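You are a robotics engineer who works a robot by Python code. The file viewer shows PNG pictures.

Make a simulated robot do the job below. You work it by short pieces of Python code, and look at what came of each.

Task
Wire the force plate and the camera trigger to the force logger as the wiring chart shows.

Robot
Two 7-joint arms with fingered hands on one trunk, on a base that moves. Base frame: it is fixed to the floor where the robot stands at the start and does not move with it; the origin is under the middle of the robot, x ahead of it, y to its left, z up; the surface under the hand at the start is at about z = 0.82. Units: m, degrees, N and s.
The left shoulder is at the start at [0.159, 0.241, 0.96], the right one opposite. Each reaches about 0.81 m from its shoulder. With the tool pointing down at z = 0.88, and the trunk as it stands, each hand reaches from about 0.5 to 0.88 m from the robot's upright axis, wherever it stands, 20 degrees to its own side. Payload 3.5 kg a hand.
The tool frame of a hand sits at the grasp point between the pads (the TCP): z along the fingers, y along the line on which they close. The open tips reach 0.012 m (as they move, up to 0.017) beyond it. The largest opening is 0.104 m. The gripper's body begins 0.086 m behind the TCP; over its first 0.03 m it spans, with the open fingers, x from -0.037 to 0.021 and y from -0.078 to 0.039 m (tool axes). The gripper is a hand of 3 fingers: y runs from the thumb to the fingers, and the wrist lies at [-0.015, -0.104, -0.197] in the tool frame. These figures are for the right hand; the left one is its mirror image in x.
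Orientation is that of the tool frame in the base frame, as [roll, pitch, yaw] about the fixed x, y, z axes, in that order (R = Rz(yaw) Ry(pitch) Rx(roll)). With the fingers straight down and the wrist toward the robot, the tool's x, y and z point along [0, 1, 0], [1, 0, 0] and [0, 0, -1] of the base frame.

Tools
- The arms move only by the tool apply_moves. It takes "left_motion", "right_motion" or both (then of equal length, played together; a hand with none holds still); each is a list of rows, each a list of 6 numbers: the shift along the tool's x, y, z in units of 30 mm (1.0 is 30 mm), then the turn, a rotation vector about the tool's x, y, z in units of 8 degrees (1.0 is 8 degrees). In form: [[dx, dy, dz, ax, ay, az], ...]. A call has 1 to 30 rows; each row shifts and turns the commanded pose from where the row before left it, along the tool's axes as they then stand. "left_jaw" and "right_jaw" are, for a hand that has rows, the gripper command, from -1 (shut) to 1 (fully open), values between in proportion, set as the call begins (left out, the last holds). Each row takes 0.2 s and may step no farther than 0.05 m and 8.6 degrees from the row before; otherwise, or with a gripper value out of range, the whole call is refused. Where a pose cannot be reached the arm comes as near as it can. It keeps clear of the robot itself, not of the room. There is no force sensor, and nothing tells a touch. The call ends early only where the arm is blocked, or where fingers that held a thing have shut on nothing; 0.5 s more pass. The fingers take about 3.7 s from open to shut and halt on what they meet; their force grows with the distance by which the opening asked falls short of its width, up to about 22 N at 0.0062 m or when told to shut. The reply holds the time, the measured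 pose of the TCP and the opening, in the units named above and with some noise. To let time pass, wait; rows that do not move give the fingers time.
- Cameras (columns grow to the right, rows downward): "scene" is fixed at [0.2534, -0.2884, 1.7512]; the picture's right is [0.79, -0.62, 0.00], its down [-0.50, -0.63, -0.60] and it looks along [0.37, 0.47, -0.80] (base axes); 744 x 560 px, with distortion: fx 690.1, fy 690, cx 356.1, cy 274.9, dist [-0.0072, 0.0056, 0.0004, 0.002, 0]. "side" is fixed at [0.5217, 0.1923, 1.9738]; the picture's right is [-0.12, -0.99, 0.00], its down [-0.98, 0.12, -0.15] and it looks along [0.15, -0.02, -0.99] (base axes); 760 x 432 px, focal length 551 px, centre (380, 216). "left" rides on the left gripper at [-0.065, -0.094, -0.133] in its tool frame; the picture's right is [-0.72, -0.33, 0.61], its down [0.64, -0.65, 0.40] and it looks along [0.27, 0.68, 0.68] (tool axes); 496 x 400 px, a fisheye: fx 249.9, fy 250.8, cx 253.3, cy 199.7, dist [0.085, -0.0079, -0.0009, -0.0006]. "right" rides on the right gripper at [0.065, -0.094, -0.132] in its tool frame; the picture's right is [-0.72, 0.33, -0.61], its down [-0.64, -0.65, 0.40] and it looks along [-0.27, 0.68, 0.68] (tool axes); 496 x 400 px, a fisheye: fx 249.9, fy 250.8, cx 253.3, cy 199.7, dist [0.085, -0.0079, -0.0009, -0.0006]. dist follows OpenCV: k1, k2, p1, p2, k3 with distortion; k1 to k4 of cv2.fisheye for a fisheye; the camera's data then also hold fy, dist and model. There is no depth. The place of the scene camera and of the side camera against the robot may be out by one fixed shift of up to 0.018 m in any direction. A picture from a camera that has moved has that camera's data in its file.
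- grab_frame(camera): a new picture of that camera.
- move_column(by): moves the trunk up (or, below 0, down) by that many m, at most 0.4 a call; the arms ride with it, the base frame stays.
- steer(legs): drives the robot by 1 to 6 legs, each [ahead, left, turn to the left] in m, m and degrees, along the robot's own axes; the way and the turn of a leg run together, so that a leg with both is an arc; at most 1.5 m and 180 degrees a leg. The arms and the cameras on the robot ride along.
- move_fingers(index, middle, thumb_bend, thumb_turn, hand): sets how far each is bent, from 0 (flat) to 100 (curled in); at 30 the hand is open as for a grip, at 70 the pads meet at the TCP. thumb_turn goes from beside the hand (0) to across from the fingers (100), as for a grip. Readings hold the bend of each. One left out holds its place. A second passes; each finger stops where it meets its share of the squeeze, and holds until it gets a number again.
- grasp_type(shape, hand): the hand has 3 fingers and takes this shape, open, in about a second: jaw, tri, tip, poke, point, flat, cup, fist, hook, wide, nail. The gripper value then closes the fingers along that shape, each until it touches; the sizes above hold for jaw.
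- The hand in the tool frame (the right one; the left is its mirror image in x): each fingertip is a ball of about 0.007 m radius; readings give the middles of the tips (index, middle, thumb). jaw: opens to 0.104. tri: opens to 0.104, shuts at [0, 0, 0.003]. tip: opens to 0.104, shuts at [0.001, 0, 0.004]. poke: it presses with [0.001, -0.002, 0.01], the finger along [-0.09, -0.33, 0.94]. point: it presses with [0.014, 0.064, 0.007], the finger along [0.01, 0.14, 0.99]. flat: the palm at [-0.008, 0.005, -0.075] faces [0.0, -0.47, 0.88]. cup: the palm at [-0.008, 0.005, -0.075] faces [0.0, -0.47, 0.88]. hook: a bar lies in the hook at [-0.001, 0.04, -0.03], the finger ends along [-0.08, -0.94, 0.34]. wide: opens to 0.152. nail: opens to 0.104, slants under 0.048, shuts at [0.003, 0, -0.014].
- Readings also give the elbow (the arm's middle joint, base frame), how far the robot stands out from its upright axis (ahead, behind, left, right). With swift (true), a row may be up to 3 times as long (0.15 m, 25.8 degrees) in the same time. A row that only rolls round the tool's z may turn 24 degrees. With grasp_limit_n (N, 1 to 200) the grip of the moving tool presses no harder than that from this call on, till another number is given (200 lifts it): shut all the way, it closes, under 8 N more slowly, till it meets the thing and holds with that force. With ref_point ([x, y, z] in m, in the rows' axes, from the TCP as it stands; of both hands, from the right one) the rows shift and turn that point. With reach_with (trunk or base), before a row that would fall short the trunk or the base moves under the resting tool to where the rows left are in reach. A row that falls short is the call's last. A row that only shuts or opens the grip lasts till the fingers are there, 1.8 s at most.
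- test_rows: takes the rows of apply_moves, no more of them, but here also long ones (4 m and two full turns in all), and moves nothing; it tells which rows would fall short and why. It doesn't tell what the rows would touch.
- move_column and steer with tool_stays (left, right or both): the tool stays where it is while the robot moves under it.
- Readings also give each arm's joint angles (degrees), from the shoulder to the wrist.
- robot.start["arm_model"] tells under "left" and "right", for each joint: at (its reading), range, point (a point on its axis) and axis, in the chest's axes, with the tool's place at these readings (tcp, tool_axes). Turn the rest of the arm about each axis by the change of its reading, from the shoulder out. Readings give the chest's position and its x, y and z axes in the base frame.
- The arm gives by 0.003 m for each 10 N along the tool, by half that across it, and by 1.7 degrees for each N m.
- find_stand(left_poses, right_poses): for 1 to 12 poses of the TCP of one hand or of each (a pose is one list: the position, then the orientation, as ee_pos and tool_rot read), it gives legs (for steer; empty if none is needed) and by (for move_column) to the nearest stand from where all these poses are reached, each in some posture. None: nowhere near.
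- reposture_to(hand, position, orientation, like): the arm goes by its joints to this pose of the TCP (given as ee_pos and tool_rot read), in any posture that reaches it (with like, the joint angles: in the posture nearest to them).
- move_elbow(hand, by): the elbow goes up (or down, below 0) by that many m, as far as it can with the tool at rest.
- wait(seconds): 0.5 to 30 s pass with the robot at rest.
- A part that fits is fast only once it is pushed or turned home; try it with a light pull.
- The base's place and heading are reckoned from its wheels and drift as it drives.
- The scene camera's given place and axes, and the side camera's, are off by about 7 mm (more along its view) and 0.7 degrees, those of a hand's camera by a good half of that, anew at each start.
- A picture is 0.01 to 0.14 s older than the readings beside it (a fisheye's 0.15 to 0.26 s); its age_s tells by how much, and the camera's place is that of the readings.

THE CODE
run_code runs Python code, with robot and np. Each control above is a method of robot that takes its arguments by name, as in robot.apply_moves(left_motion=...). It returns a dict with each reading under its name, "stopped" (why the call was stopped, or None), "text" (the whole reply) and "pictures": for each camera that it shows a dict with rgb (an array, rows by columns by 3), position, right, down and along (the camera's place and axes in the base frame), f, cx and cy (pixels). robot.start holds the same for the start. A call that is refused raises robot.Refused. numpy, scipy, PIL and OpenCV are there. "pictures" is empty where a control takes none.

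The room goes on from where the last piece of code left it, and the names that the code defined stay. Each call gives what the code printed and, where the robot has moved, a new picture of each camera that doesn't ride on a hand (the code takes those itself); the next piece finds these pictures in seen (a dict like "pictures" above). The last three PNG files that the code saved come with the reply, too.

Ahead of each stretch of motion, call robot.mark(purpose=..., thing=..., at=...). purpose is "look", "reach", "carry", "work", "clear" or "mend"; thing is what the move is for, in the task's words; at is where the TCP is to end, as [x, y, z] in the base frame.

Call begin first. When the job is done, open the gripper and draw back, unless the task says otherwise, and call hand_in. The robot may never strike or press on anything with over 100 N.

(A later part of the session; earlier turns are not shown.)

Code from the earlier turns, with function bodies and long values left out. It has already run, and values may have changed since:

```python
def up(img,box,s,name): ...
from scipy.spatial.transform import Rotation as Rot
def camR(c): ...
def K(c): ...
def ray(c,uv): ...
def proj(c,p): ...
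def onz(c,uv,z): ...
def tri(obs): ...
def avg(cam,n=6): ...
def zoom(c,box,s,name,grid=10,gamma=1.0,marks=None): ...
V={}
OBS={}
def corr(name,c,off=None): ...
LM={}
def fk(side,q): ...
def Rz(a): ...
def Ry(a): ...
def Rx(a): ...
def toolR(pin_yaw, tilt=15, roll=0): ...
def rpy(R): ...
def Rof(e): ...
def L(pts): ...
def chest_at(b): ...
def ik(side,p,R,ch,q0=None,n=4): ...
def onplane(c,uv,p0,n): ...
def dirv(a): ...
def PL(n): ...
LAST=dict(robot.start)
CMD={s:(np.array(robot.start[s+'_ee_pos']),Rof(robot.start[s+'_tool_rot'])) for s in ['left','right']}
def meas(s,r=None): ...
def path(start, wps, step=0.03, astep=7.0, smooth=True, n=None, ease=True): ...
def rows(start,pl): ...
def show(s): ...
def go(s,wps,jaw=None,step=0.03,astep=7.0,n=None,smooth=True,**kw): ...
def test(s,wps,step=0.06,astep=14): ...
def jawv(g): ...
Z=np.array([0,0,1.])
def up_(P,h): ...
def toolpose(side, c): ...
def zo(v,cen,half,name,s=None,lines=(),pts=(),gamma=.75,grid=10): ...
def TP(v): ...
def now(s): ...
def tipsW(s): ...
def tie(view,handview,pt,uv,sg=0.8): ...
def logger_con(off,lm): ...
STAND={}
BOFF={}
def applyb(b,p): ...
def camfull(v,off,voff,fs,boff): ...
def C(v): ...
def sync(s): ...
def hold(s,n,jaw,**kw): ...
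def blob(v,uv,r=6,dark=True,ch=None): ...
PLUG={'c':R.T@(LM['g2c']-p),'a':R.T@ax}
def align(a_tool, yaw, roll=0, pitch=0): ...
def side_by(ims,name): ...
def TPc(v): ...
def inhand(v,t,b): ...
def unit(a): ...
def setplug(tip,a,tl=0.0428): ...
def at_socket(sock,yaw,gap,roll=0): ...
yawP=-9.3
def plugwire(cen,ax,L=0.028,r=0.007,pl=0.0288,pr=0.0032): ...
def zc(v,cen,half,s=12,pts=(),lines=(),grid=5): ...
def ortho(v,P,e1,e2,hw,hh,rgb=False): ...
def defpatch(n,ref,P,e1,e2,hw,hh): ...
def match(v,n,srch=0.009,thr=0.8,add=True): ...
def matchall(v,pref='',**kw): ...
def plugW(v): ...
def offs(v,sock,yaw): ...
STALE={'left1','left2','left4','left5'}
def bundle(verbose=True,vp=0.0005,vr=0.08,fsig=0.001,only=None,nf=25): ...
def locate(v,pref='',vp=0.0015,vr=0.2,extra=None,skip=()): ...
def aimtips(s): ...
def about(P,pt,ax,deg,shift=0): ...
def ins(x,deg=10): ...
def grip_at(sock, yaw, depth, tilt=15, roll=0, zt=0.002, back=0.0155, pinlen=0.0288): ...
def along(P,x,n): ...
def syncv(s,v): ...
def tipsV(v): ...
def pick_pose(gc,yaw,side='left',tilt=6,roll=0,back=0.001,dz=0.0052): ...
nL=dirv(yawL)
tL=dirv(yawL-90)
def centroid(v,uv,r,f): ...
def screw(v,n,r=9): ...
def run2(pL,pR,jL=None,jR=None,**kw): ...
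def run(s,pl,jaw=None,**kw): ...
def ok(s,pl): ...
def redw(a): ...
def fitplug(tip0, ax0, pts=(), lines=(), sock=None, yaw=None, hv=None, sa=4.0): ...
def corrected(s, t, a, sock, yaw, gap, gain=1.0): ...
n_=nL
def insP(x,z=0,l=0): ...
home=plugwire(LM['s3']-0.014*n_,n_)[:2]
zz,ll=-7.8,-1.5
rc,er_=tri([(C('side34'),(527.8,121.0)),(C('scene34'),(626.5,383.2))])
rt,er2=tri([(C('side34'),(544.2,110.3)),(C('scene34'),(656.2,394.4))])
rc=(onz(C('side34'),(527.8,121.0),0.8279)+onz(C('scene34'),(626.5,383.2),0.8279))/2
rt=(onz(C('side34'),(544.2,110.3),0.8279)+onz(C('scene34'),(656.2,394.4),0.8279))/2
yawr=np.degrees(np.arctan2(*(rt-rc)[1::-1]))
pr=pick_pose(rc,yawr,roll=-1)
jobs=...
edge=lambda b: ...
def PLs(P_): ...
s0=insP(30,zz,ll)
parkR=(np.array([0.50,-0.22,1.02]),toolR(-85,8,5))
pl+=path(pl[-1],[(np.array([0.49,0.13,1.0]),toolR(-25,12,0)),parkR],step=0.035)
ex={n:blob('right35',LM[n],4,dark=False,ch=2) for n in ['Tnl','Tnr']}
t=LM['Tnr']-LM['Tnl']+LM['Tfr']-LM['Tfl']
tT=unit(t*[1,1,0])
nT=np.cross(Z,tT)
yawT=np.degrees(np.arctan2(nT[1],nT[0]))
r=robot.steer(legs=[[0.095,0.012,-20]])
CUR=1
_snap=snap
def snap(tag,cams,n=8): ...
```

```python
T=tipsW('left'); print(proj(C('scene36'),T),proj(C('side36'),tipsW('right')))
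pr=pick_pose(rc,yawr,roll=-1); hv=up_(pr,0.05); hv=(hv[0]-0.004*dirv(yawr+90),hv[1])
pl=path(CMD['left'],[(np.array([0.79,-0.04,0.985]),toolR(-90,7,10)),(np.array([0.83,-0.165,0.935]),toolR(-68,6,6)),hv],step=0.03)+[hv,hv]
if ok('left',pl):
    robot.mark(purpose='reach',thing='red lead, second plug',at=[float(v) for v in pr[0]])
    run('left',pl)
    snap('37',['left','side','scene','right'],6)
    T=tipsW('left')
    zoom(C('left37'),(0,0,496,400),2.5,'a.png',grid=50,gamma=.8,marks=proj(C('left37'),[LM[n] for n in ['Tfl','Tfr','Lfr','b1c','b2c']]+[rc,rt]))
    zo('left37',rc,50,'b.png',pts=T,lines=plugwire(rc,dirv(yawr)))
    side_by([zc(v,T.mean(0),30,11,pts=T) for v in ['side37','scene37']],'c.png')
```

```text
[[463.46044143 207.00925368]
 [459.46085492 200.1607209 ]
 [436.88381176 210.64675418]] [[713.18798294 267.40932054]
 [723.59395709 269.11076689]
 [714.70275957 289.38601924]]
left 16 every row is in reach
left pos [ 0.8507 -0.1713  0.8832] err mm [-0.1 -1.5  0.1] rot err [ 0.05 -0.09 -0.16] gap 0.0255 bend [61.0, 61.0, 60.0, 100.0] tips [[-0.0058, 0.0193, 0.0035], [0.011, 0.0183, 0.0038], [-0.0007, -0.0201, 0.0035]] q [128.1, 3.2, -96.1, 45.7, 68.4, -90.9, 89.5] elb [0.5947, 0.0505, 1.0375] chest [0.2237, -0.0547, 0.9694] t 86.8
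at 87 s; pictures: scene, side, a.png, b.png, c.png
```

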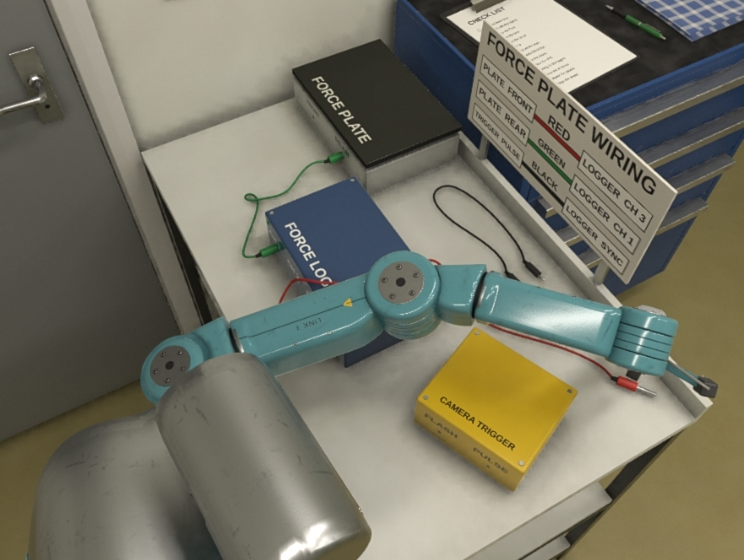

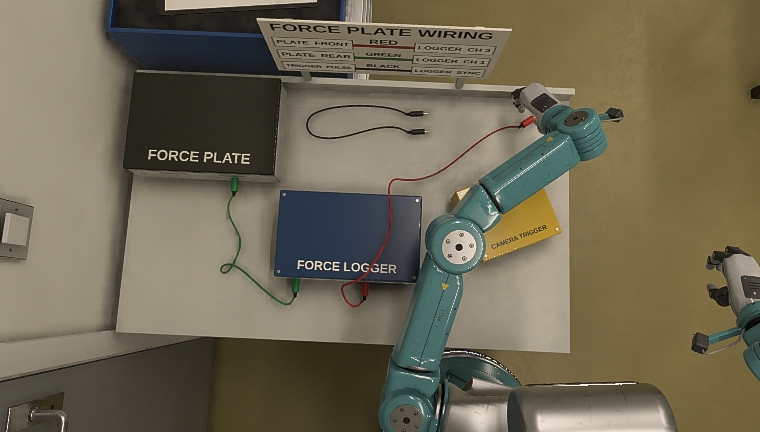

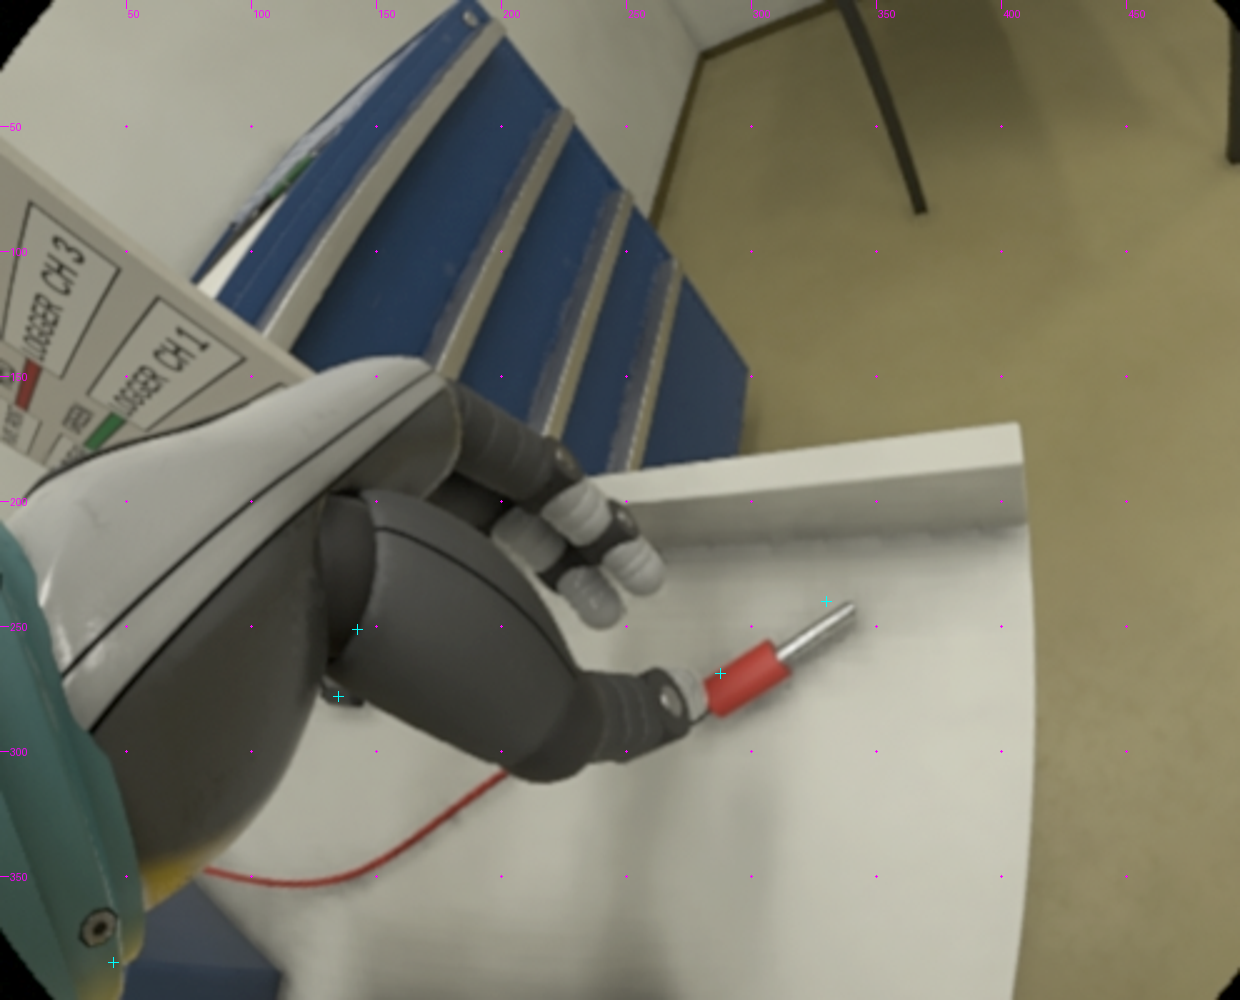

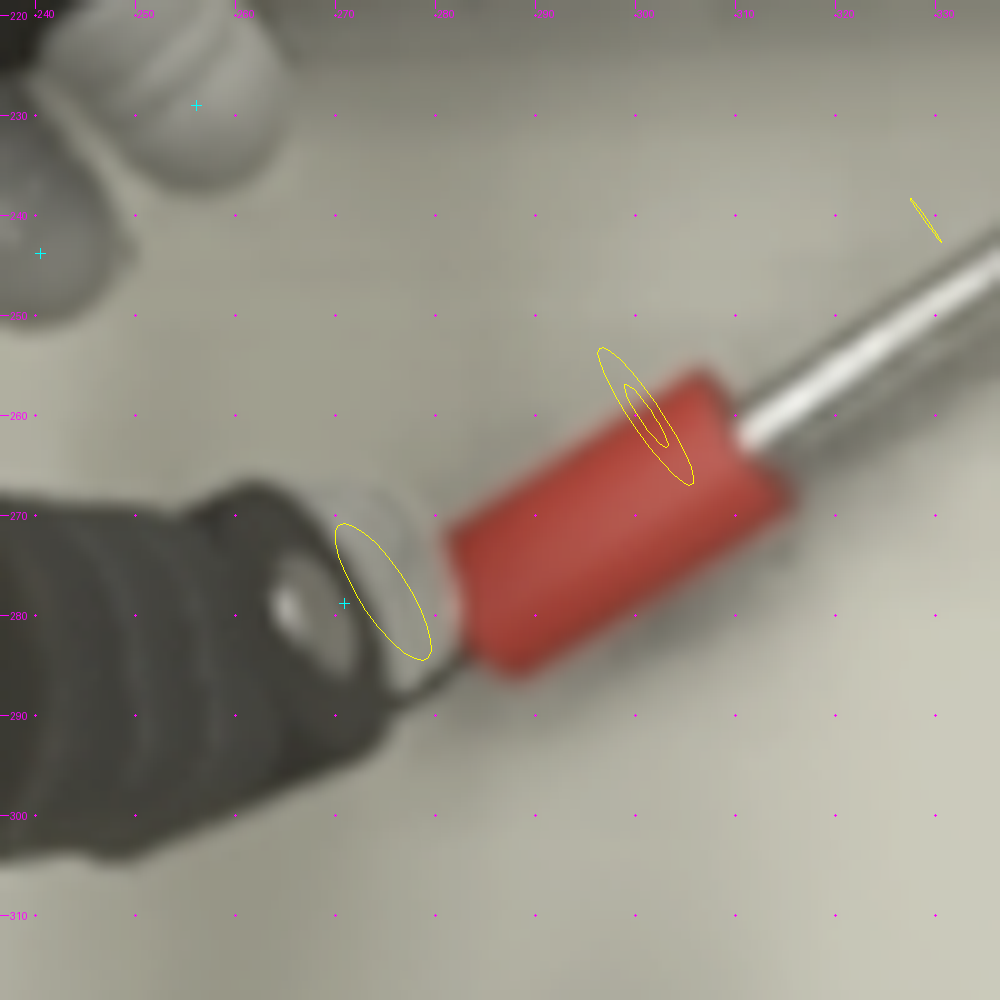

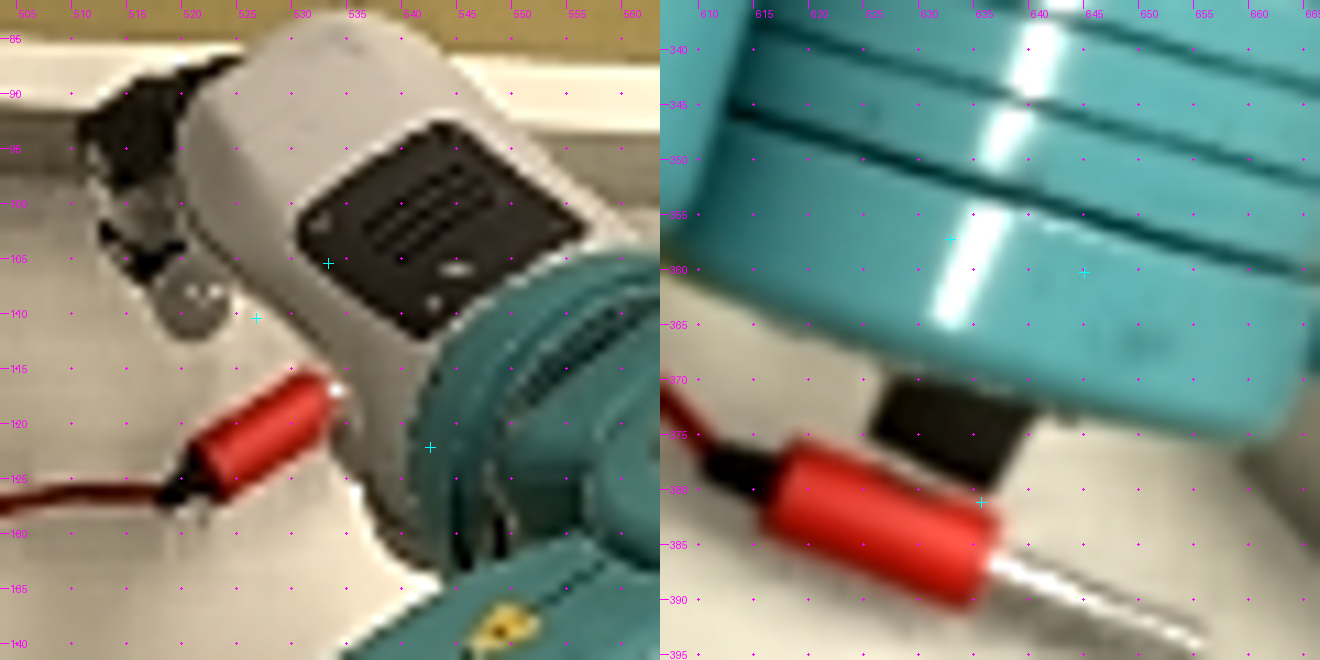

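```python
OBS['side34']={'r3c':(527.8,121.0)};OBS['scene34']={'r3c':(626.5,383.2)}; LM['r3c']=rc
OBS['left37']={'r3c':(297.6,271.1)}
STALE.add('left36'); OBS['left36']={'Tfl':blob('left36',(456.3,178.8),5,dark=False,ch=2),'Lfr':blob('left36',(424,257.7),7,dark=False,ch=0),'r3c':(394.0,104.7),'Tfr':(456.5,85.2)}
bundle(vp=0.001,vr=0.12,only=['r3'])
T=tipsV('left37'); print(proj(C('side37'),T[1]),(520.9,108.7),(onz(C('side37'),(520.9,108.7),T[1][2])-T[1])*1e3)
p,R=TPc('left37'); q=onz(C('left37'),(297.6,271.1),0.8279); print(q-rc, rc-p)
f=onz(C('left37'),(311.7,262.0),0.8279);b=onz(C('left37'),(283.6,280.3),0.8279); print(np.linalg.norm(f-b),np.degrees(np.arctan2(*(f-b)[1::-1])))
```

```text
cost 77.4
scene [ -0.6  -2.4 -17. ] [-0.9  -0.3   0.09]
side [0.6 1.2 3.5] [-0.22  0.06  0.02]
left [ 2.9 -1.4  5.3] [ 0.2  -0.23  0.1 ]
right [ -0.9  -0.6 -11.2] [-0.16  0.1   0.14]
left35 [-0.3  1.  -0.8] [-0.07 -0.04  0.01]
right35 [-0.2  1.3 -0.2] [ 0.14 -0.12  0.07]
left37 [ 3.1  9.3 -0.1] [-0.  0. -0.]
left36 [ 0.5  9.6 -1.7] [-0.15  0.17 -0.17]
stand 1 [ 1.8  3.6 -0. ] [-0.    0.    0.44]
r3c [ 0.855  -0.1689  0.8282] [1.1 0.7 1.3] {'side34': 0.1, 'scene34': 0.1, 'left37': 0.0, 'left36': 0.1}
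[522.086458   109.62682565] (520.9, 108.7) [2.25327474 2.1191085  0.        ]
[2.55463027e-04 1.44779371e-04 1.11022302e-16] [ 0.0008299  -0.00603777 -0.05631622]
0.028839251791555286 -63.39537370854523
at 87 s; pictures: none, as the robot has not moved
```

```python
def now(s):
    p,R=toolpose(s,robot.grab_frame(camera=s)['pictures'][s])
    if CUR in BOFF: b=BOFF[CUR]; return applyb(b,p),Rot.from_rotvec(b[3:]).as_matrix()@R
    return p,R
def meas(s,r=None):
    r=r or LAST; p,R=np.array(r[s+'_ee_pos']),Rof(r[s+'_tool_rot'])
    if CUR in BOFF: b=BOFF[CUR]; return np.round(applyb(b,p),4),Rot.from_rotvec(b[3:]).as_matrix()@R
    return p,R
syncv('left','left37'); sync('right')
pr=pick_pose(rc,yawr,tilt=6.5,roll=-2,back=0.0013); pr=(pr[0]-0.0007*dirv(yawr+90),pr[1])
run('left',path(CMD['left'],[up_(pr,0.022),pr],step=0.011)+[pr])
snap('38',['left','side','scene'],4)
T=tipsW('left'); print((T-rc)@dirv(yawr)*1e3,(T-rc)@dirv(yawr+90)*1e3,(T-rc)[:,2]*1e3)
side_by([zo('left38',(267,254),55,None,s=6,pts=T,lines=plugwire(rc,dirv(yawr))),zo('left17',(267,254),55,None,s=6)],'b.png')
side_by([zc(v,T.mean(0),30,11,pts=T) for v in ['side38','scene38']],'c.png')
```

```text
left pos [ 0.8564 -0.1656  0.833 ] err mm [ 2.8  2.5 -0.1] rot err [-0.18 -0.1  -0.15] gap 0.0256 bend [61.0, 62.0, 60.0, 100.0] tips [[-0.0058, 0.0193, 0.0035], [0.0112, 0.0182, 0.0037], [-0.0007, -0.0201, 0.0035]] q [124.0, 4.8, -98.6, 49.2, 68.2, -86.5, 93.7] elb [0.606, 0.054, 1.0153] chest [0.2236, -0.0546, 0.9693] t 88.5
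[  4.32252273 -12.54037474  -0.74719693] [ 21.47572522  20.3059073  -17.92154928] [ 1.12652299 -1.00049723  1.84950635]
at 89 s; pictures: scene, side, b.png, c.png
```

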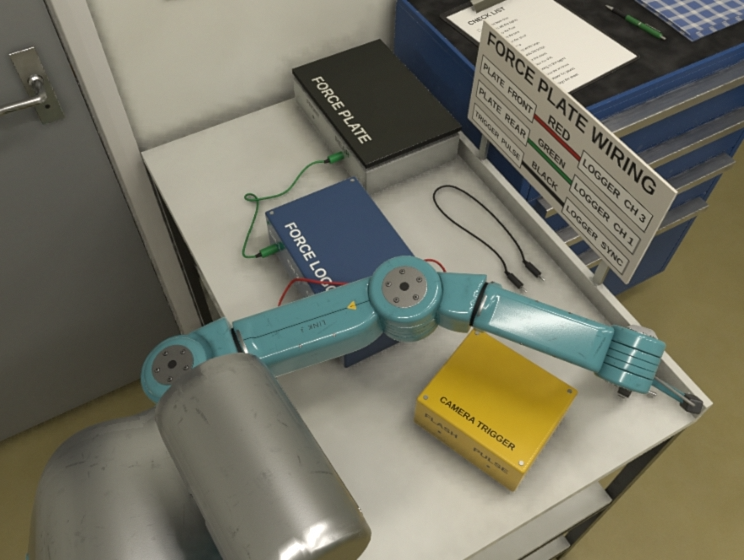

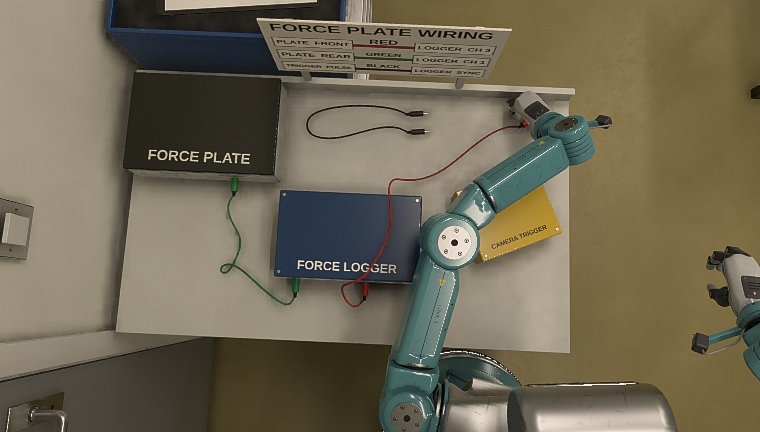

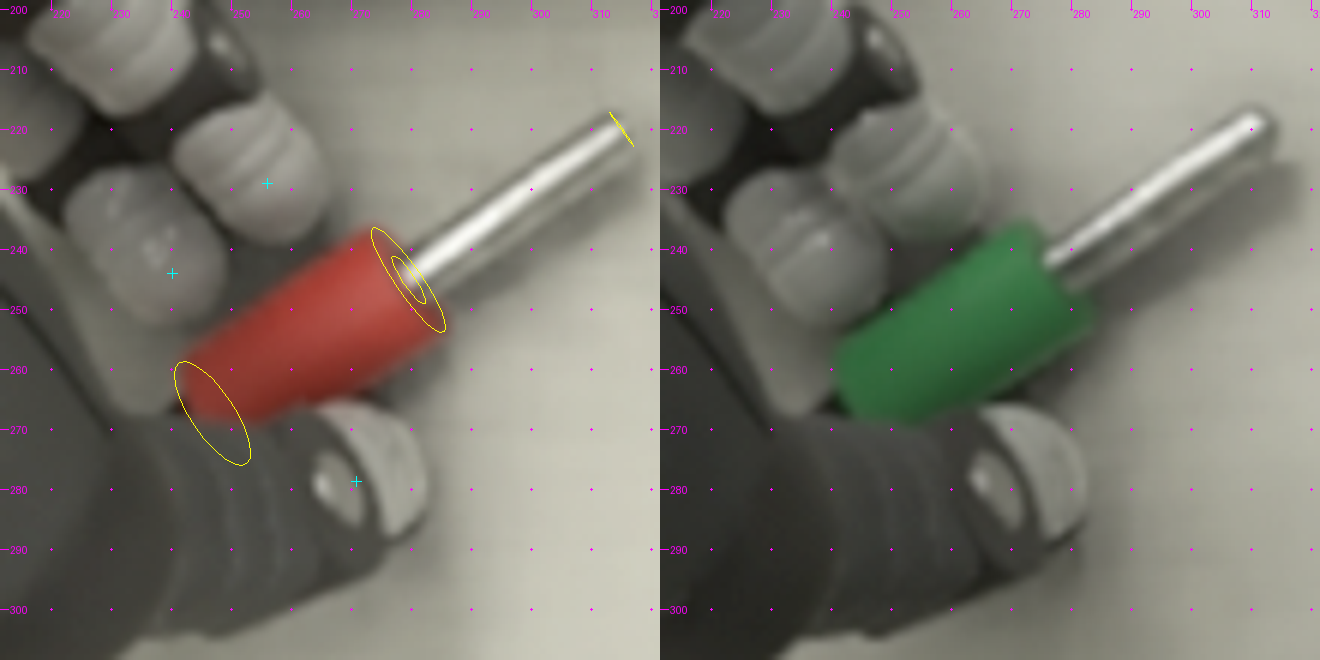

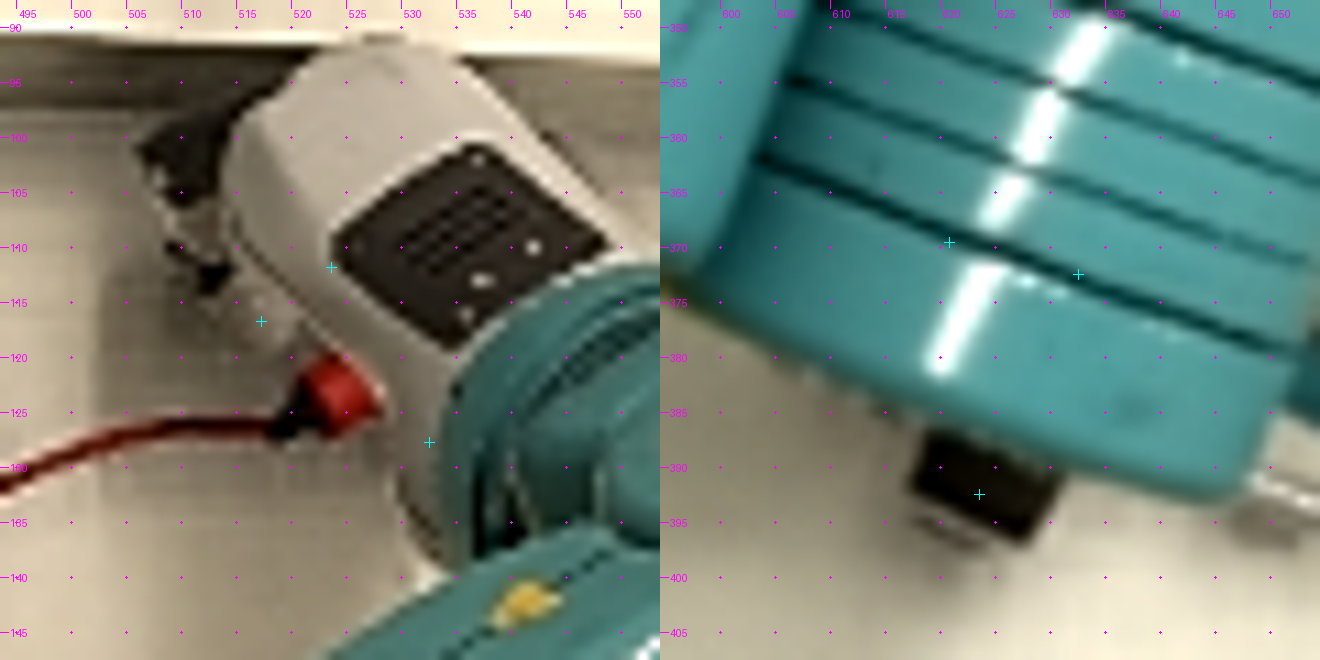

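```python
pr=(pr[0]+0.0005*dirv(yawr)-0.0012*dirv(yawr+90),pr[1])
run('left',[pr]*5,jaw=-1)
snap('39',['left'],4)
a=unit(np.array([-0.9925,0,0.122])); setplug([-0.0445,0.0005,0.0120],a)
s0=CMD['left']; e=at_socket(LM['sF'],yawP,0.026,roll=0)
pl=[up_(s0,0.005),up_(s0,0.014)]
pl+=path(pl[-1],[(s0[0]+np.array([-0.012,0.0,0.08]),toolR(yawr,6,3)),(np.array([0.75,-0.04,1.03]),toolR(-62,7,8)),(np.array([0.67,0.25,1.07]),toolR(-48,7,4)),(np.array([0.665,0.53,1.0]),toolR(-22,7,0)),(np.array([0.70,0.60,0.885]),toolR(-11,7,0)),along(e,-12,dirv(yawP)),e],step=0.042)+[e,e]
if 0.006<LAST['left_finger_gap']<0.014 and ok('left',pl[:30]):
    robot.mark(purpose='carry',thing='red plug to PLATE FRONT',at=[float(v) for v in e[0]])
    run('left',pl)
    snap('40',['left','side','scene'])
    locate('left40','xP',vp=0.002); offs('left40',LM['sF'],yawP)
    pc,pa=plugW('left40')
    zoom(C('left40'),(0,0,496,400),2.5,'a.png',grid=50,gamma=.7,marks=proj(C('left40'),[LM[n] for n in ['Pnl','sR','sF']]))
    side_by([zc('left40',pc+0.04*pa,48,9,lines=plugwire(pc,pa),pts=[LM['sF']],grid=10),zc('left40',LM['Pnl'],18,12,pts=[LM['Pnl']])],'b.png')
    side_by([zc(v,pc+0.04*pa,20,14,lines=plugwire(pc,pa),pts=[LM['sF']]) for v in ['side40','scene40']],'c.png')
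```

```text
left pos [ 0.8552 -0.167   0.8326] err mm [ 2.5  2.1 -0.5] rot err [-0.09 -0.06 -0.05] gap 0.0106 bend [68.0, 67.0, 65.0, 100.0] tips [[-0.0089, 0.0098, 0.0041], [0.0108, 0.0122, 0.003], [0.0, -0.0129, 0.0021]] q [124.0, 4.6, -98.5, 49.2, 68.3, -86.6, 93.8] elb [0.6053, 0.0538, 1.0145] chest [0.2236, -0.0546, 0.9693] t 89.9
left 30 left hand would fall short: row 14, 15, 16, 17, 18, 19, 20 (row 14: joint 1, 6 at its end (1 is at the shoulder); short by 0.041 m and 2.0 degrees; another posture of the arm reaches the last pose; with reach_with the robot looks for a place from which the rows are in reach)
at 90 s; pictures: scene, side
```

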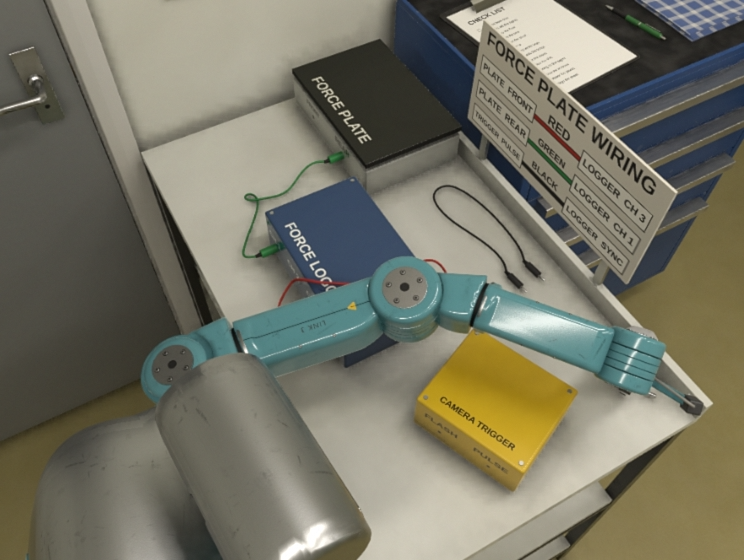

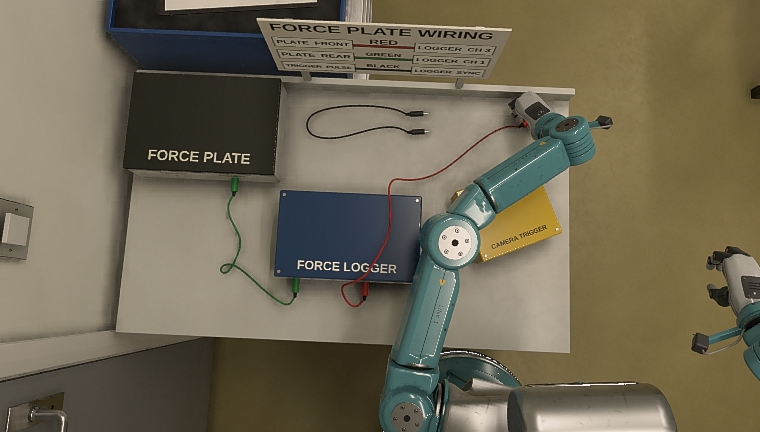

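```python
pl=[up_(s0,0.005),up_(s0,0.014)]
pl+=path(pl[-1],[(s0[0]+np.array([-0.012,0.0,0.08]),toolR(yawr,6,3)),(np.array([0.76,-0.04,1.0]),toolR(-68,7,3)),(np.array([0.70,0.25,1.02]),toolR(-64,7,0)),(np.array([0.68,0.53,0.97]),toolR(-35,7,0)),(np.array([0.70,0.60,0.88]),toolR(-11,7,0)),along(e,-12,dirv(yawP)),e],step=0.042)+[e,e]
print(len(pl))
if ok('left',pl[2:30]+[along(e,66,dirv(yawP))]):
    robot.mark(purpose='carry',thing='red plug to PLATE FRONT',at=[float(v) for v in e[0]])
    run('left',pl)
    snap('40',['left','side','scene'])
    locate('left40','xP',vp=0.002); offs('left40',LM['sF'],yawP)
    pc,pa=plugW('left40')
    zoom(C('left40'),(0,0,496,400),2.5,'a.png',grid=50,gamma=.7,marks=proj(C('left40'),[LM[n] for n in ['Pnl','sR','sF']]))
    side_by([zc('left40',pc+0.04*pa,48,9,lines=plugwire(pc,pa),pts=[LM['sF']],grid=10),zc('left40',LM['Pnl'],18,12,pts=[LM['Pnl']])],'b.png')
    side_by([zc(v,pc+0.04*pa,20,14,lines=plugwire(pc,pa),pts=[LM['sF']]) for v in ['side40','scene40']],'c.png')
```

```text
29
left 28 left hand would fall short: row 14, 15, 16, 17, 18, 19, 20, 21, 22 (row 14: joint 1, 6 at its end (1 is at the shoulder); short by 0.006 m and 0.0 degrees; another posture of the arm reaches the last pose; with reach_with the robot looks for a place from which the rows are in reach)
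at 90 s; pictures: scene, side
```

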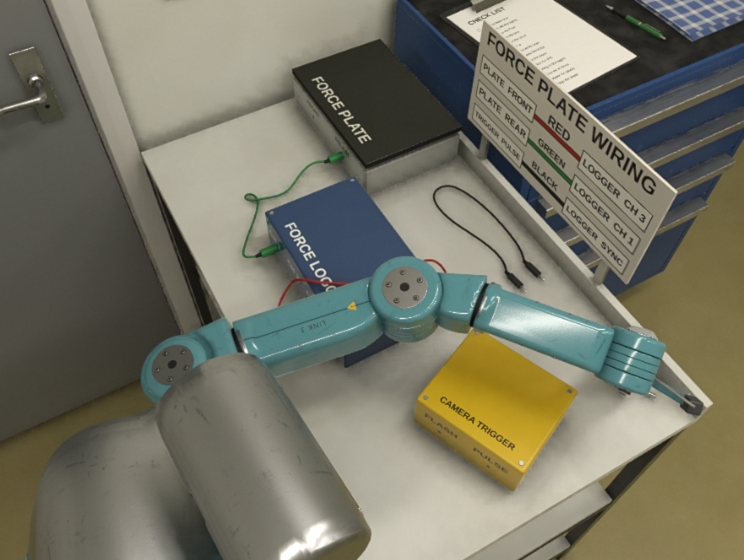

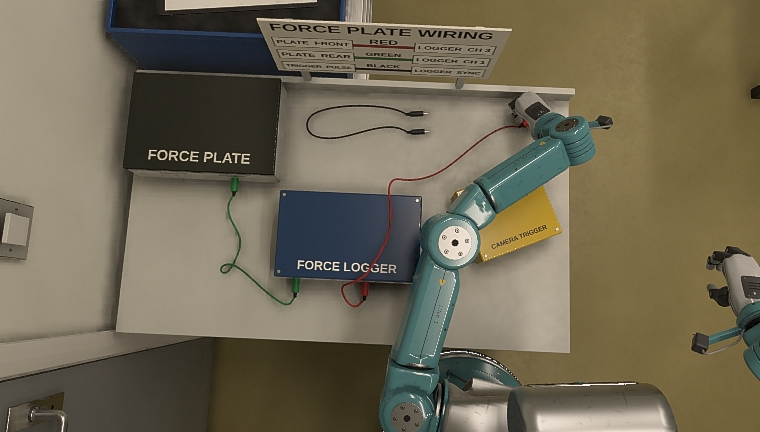

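```python
def mk(x1,z1,y1,r1,x2,z2,y2):
    pl=[up_(s0,0.005),up_(s0,0.014)]
    return pl+path(pl[-1],[(s0[0]+np.array([-0.012,0.0,0.08]),toolR(yawr,6,3)),(np.array([0.78,-0.04,0.985]),toolR(-68,7,r1)),(np.array([x1,0.25,z1]),toolR(y1,7,r1)),(np.array([x2,0.53,z2]),toolR(y2,7,r1/2)),(np.array([0.71,0.60,0.875]),toolR(-12,7,0)),along(e,-12,dirv(yawP)),e],step=0.042)+[e,e]
for prm in [(0.76,1.0,-68,8,0.71,0.95,-40),(0.78,1.0,-70,10,0.72,0.95,-50),(0.74,1.0,-75,10,0.70,0.94,-55),(0.78,0.98,-65,5,0.72,0.93,-35)]:
    pl=mk(*prm); print(prm,len(pl)); ok('left',pl[2:-2]+[along(e,66,dirv(yawP))])
```

```text
(0.76, 1.0, -68, 8, 0.71, 0.95, -40) 29
left 26 every row is in reach
(0.78, 1.0, -70, 10, 0.72, 0.95, -50) 30
left 27 every row is in reach
(0.74, 1.0, -75, 10, 0.7, 0.94, -55) 30
left 27 every row is in reach
(0.78, 0.98, -65, 5, 0.72, 0.93, -35) 28
left 25 every row is in reach
at 90 s; pictures: scene, side
```

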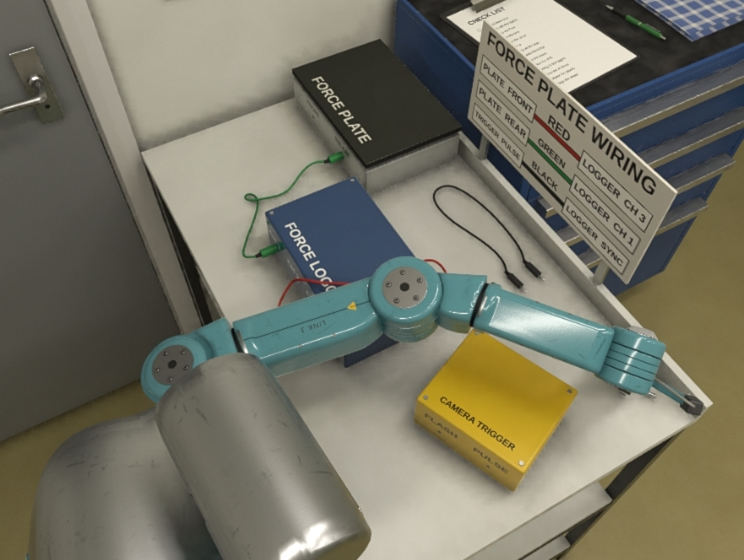

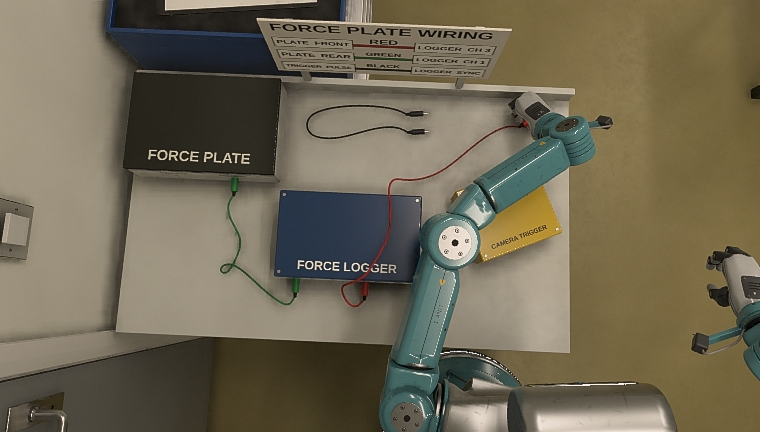

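```python
pl=mk(0.76,1.0,-68,8,0.71,0.95,-40)
robot.mark(purpose='carry',thing='red plug to PLATE FRONT',at=[float(v) for v in e[0]])
run('left',pl)
snap('40',['left','side','scene'])
locate('left40','xP',vp=0.002); offs('left40',LM['sF'],yawP)
pc,pa=plugW('left40')
zoom(C('left40'),(0,0,496,400),2.5,'a.png',grid=50,gamma=.7,marks=proj(C('left40'),[LM[n] for n in ['Pnl','sR','sF']]))
side_by([zc('left40',pc+0.04*pa,48,9,lines=plugwire(pc,pa),pts=[LM['sF']],grid=10),zc('left40',LM['Pnl'],18,12,pts=[LM['Pnl']])],'b.png')
side_by([zc(v,pc+0.04*pa,20,14,lines=plugwire(pc,pa),pts=[LM['sF']]) for v in ['side40','scene40']],'c.png')
```

```text
left pos [0.7495 0.5935 0.8579] err mm [ 1.5  3.  -1.6] rot err [-0.03  0.42  0.13] gap 0.0083 bend [68.0, 68.0, 66.0, 100.0] tips [[-0.0056, 0.0097, 0.0037], [0.0106, 0.0111, 0.003], [-0.0012, -0.0133, 0.003]] q [135.8, 95.3, -91.2, 73.0, 46.7, -93.7, 72.3] elb [0.4354, 0.4462, 0.9634] chest [0.2237, -0.0546, 0.9693] t 95.9
left40 ['xP0'] cost 0.9 fit-reported [-5.   8.8 -1.4] [-0.06 -0.03  0.01]
tip - socket: along -27.7 left 3.0 up -2.1 mm; yaw err 0.3 pitch -0.3
at 96 s; pictures: scene, side, a.png, b.png, c.png
```

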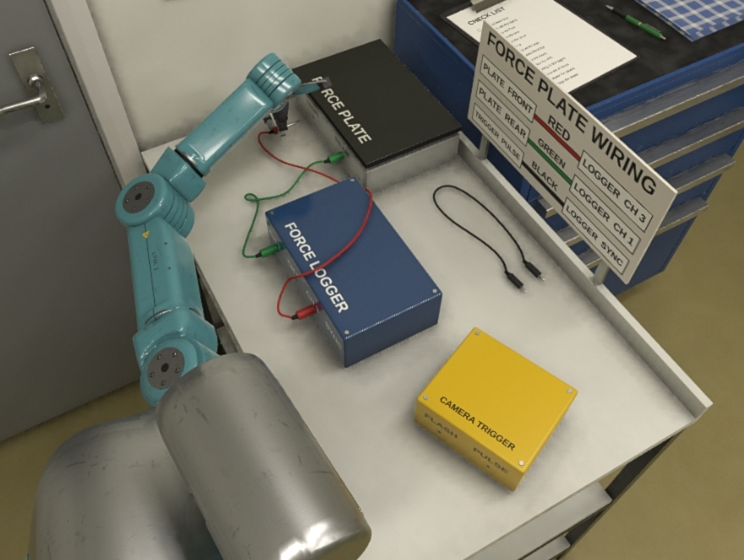

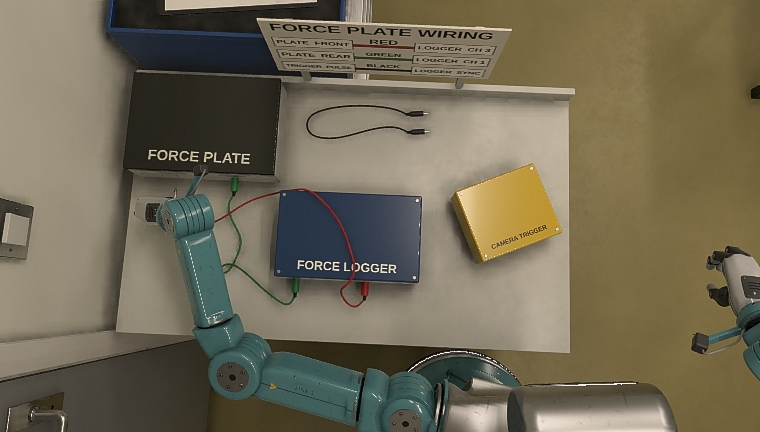

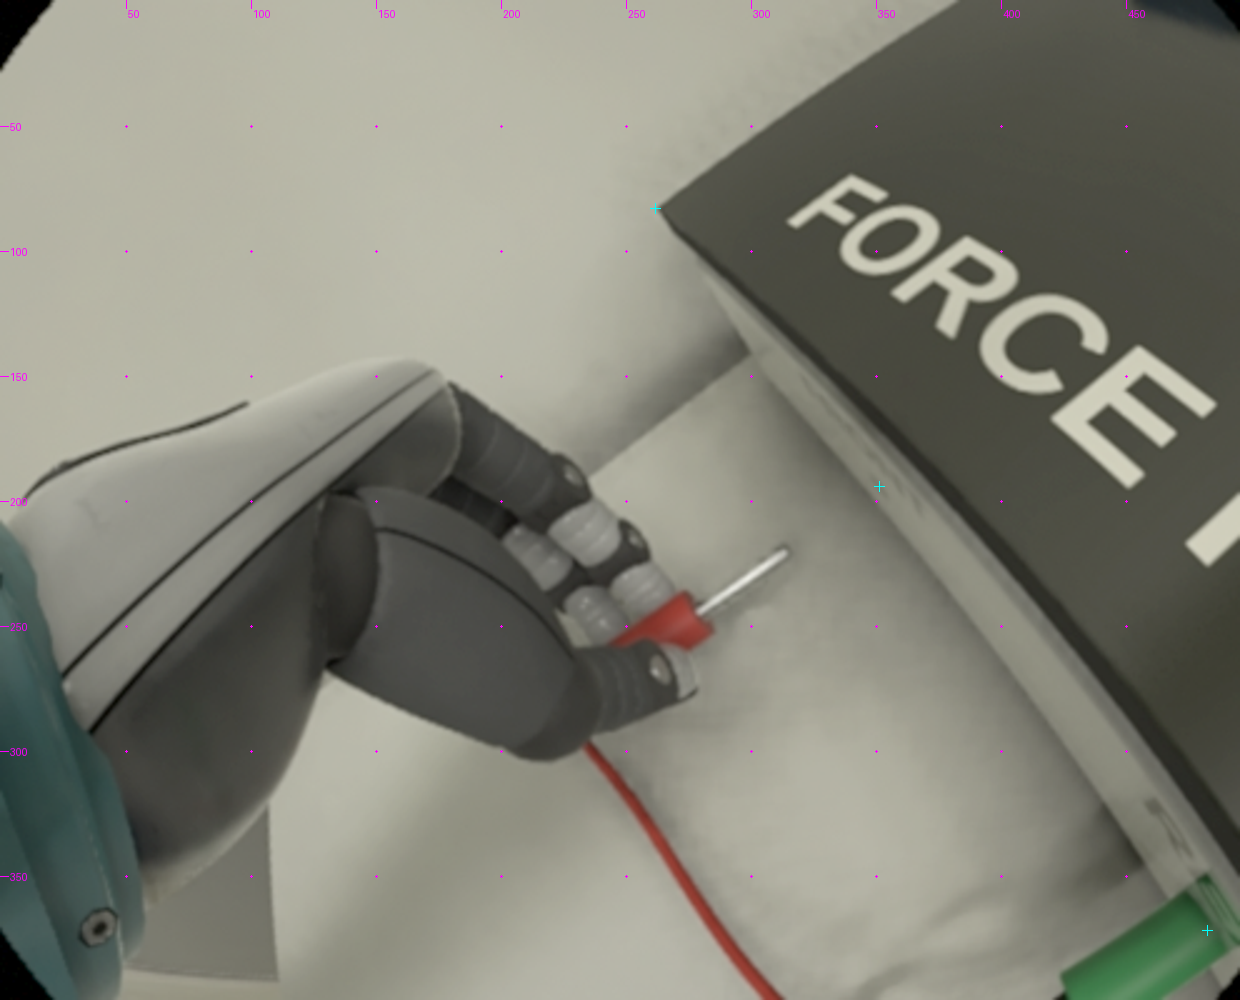

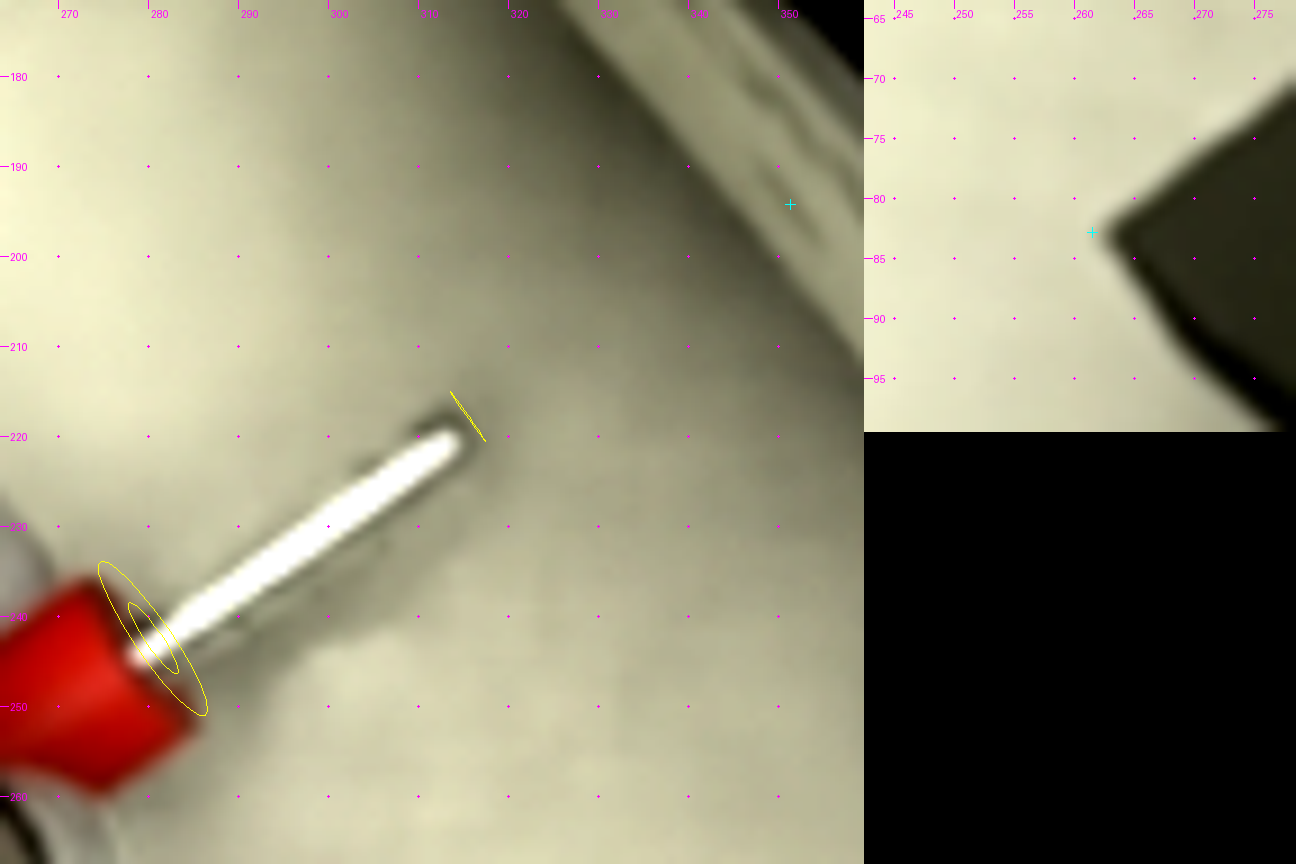

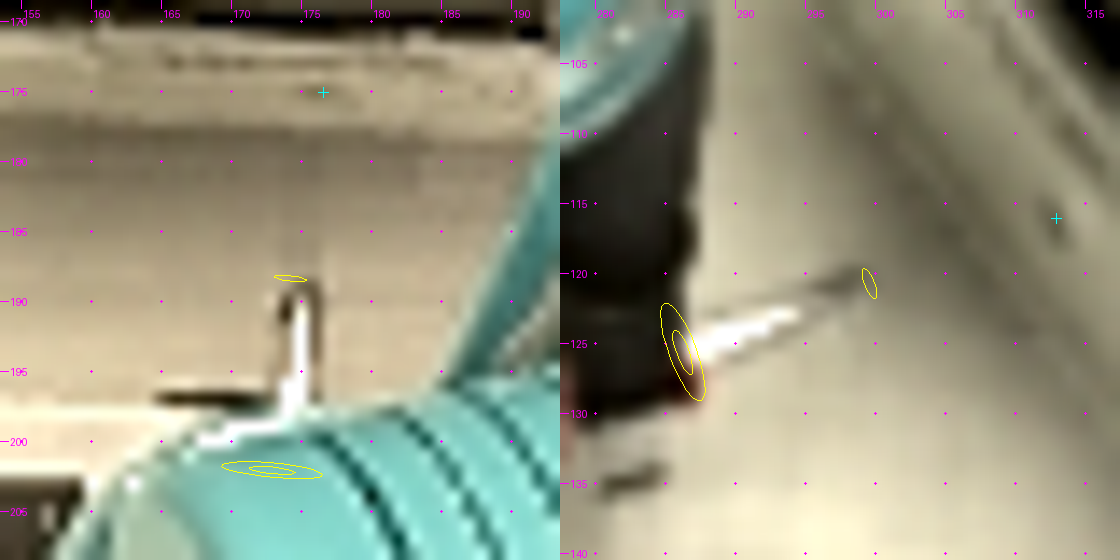

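```python
im=V['side40'][1]['rgb'].astype(int)
print(np.arange(170,182)); print(im[173:178,170:182].mean(2).astype(int)); print(im[187:199,170:182].mean(2).astype(int))
defpatch('xP4','side0',onz(C('side0'),(181,156),LM['xP1'][2]),tL,-nL,0.018,0.013)
for v in ['scene0','left4','left5','left6']: match(v,'xP4')
locate('left40','xP',vp=0.002,extra={'Pnl':(262.0,82.8),'sF':(350.9,194.7)})
bundle(vp=0.0012,vr=0.12,only=['sF','sR','Pnl','xP4'])
offs('left40',LM['sF'],yawP); pc,pa=plugW('left40')
t,a=fitplug(pc+0.0428*pa,pa,pts=[('side40',0,(175.1,188.8),.4),('left40',0,(315.2,219.6),.5),('left40',0.0288,(279.4,244.0),.4),('scene40',0,(298.8,120.4),.6)],
 lines=[('side40',(174.95,190.5),.2),('side40',(174.5,195.5),.2),('scene40',(290,124.0),.4)],sock=LM['sF'],yaw=yawP,hv='left40',sa=2)
print(proj(C('side40'),LM['sF']))
```

```text
[170 171 172 173 174 175 176 177 178 179 180 181]
[[65 58 67 69 66 66 65 64 70 76 68 70]
 [80 79 80 81 83 82 86 80 84 87 82 80]
 [75 76 76 77 75 68 61 66 73 81 83 83]
 [76 76 76 79 77 77 75 75 74 74 83 83]
 [71 71 74 72 76 79 80 79 76 77 80 78]]
[[ 80  80  81  81  76  77  77  87  86  85  85  85]
 [ 83  84  84  87  82  81  80  91  89  90  90  90]
 [ 84  84  86  87  79  58  56  93  88  88  89  89]
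 [ 86  86  89  97  47  85  50  82  88  89  88  88]
 [ 89  88  89  82  33 121  55  89  95  94  95  93]
 [ 91  91  93  82  72 141  57  98  95  94  96  94]
 [ 94  93  94  90  78 145  59  96  94  95  96  95]
 [ 93  93  94  86  79 159  64  97  96  98  99  96]
 [ 96  95  94  80  86 192  82  95  93  96  97  96]
 [ 96 104 101  81 135 161  79  95  94  96  97  95]
 [ 22  28  47  64 155 139  67  95  95  99 102 105]
 [ 59  54  62  89 129 110 115  97 103  92  84  68]]
left40 ['Pnl', 'sF', 'xP0', 'xP4'] cost 4.9 fit-reported [-4.9  8.3 -1.5] [ 0.06 -0.17 -0.28]
cost 77.0
scene [ -0.7  -2.6 -17.1] [-0.9  -0.3   0.09]
side [0.3 1.2 3.4] [-0.21  0.06  0.02]
left [ 2.8 -1.3  5.6] [ 0.22 -0.21  0.09]
right [ -1.   -0.5 -11.1] [-0.16  0.11  0.14]
right35 [-0.2  1.4 -0.1] [ 0.14 -0.12  0.08]
left37 [ 3.3  9.2 -0.3] [-0.  0. -0.]
left36 [ 0.3  9.6 -1.7] [-0.07  0.22 -0.07]
left40 [-4.9  8.  -1.1] [-0.    0.   -0.01]
stand 1 [ 1.4  1.2 -0.2] [-0.    0.01  0.61]
Pnl [0.8333 0.6659 0.9071] [1.  1.6 1.2] {'side0': 0.2, 'scene0': 0.3, 'left4': 0.2, 'left5': 0.1, 'left6': 0.0, 'left40': 0.1}
sF [0.8184 0.579  0.8533] [0.8 0.9 1. ] {'side0': 0.7, 'scene0': 0.2, 'left1': 0.2, 'left4': 0.1, 'left40': 0.1}
sR [0.7987 0.4606 0.8534] [0.7 0.7 1. ] {'side0': 0.1, 'scene0': 0.1, 'right0': 0.1, 'left4': 0.1, 'left5': 0.2, 'left6': 0.2}
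xP4 [0.8423 0.55   0.9065] [0.8 0.9 1. ] {'side0': 0.1, 'scene0': 0.1, 'left4': 0.0, 'left5': 0.0, 'left6': 0.0, 'left40': 0.1}
tip - socket: along -27.2 left 2.8 up -2.0 mm; yaw err 0.4 pitch -0.3
res [ 0.1 -0.4 -0.3 -0.2 -0.2  0.2  1.6  0.8 -0.1 -0.4  0.8] sd [0.2 0.6 1.  1.1 1.6]
FIT tip - socket: along -28.2 left 0.9 up -0.3; yaw err -0.0 pitch -0.7
in hand [-0.0438 -0.0014  0.0102] [-0.992 -0.008  0.128]
[176.80934176 175.26542786]
at 96 s; pictures: none, as the robot has not moved
```

```python
setplug([-0.0438,-0.0011,0.0107],PLUG['a'])
n_=dirv(yawP); p0,Rc=CMD['left']; mouth=p0+0.0281*n_+0.0012*tL+0.0008*Z
robot.mark(purpose='work',thing='red plug into PLATE FRONT',at=[float(v) for v in mouth+0.029*n_])
run('left',[insP(x) for x in [-23,-15,-8,-4,-1.5,0.5,2.5,5,8,8]])
snap('41',['left','side','scene'],4)
locate('left41','xP',vp=0.002); offs('left41',LM['sF'],yawP); OBS.pop('left41')
pc,pa=plugW('left41')
zo('left41',pc+0.02*pa,50,'a.png',lines=plugwire(pc,pa),pts=[LM['sF']])
print(match('side41','xP3',add=False))
```

```text
left pos [0.7824 0.5872 0.8598] err mm [-1.   3.8 -0.5] rot err [-0.04  0.43  0.3 ] gap 0.0082 bend [68.0, 68.0, 66.0, 100.0] tips [[-0.0056, 0.0097, 0.0037], [0.0106, 0.0111, 0.003], [-0.0012, -0.0133, 0.003]] q [133.6, 88.1, -91.8, 63.9, 48.0, -90.5, 72.5] elb [0.4669, 0.4283, 0.9755] chest [0.2239, -0.0546, 0.9692] t 98.0
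left41 ['xP0', 'xP1', 'xP4'] cost 0.7 fit-reported [-6.8  8.6 -0.1] [-0.02 -0.03  0.  ]
tip - socket: along 5.8 left -0.6 up 0.2 mm; yaw err 0.3 pitch -0.3
(1.0, [0.0, 0.0])
at 98 s; pictures: scene, side, a.png
```

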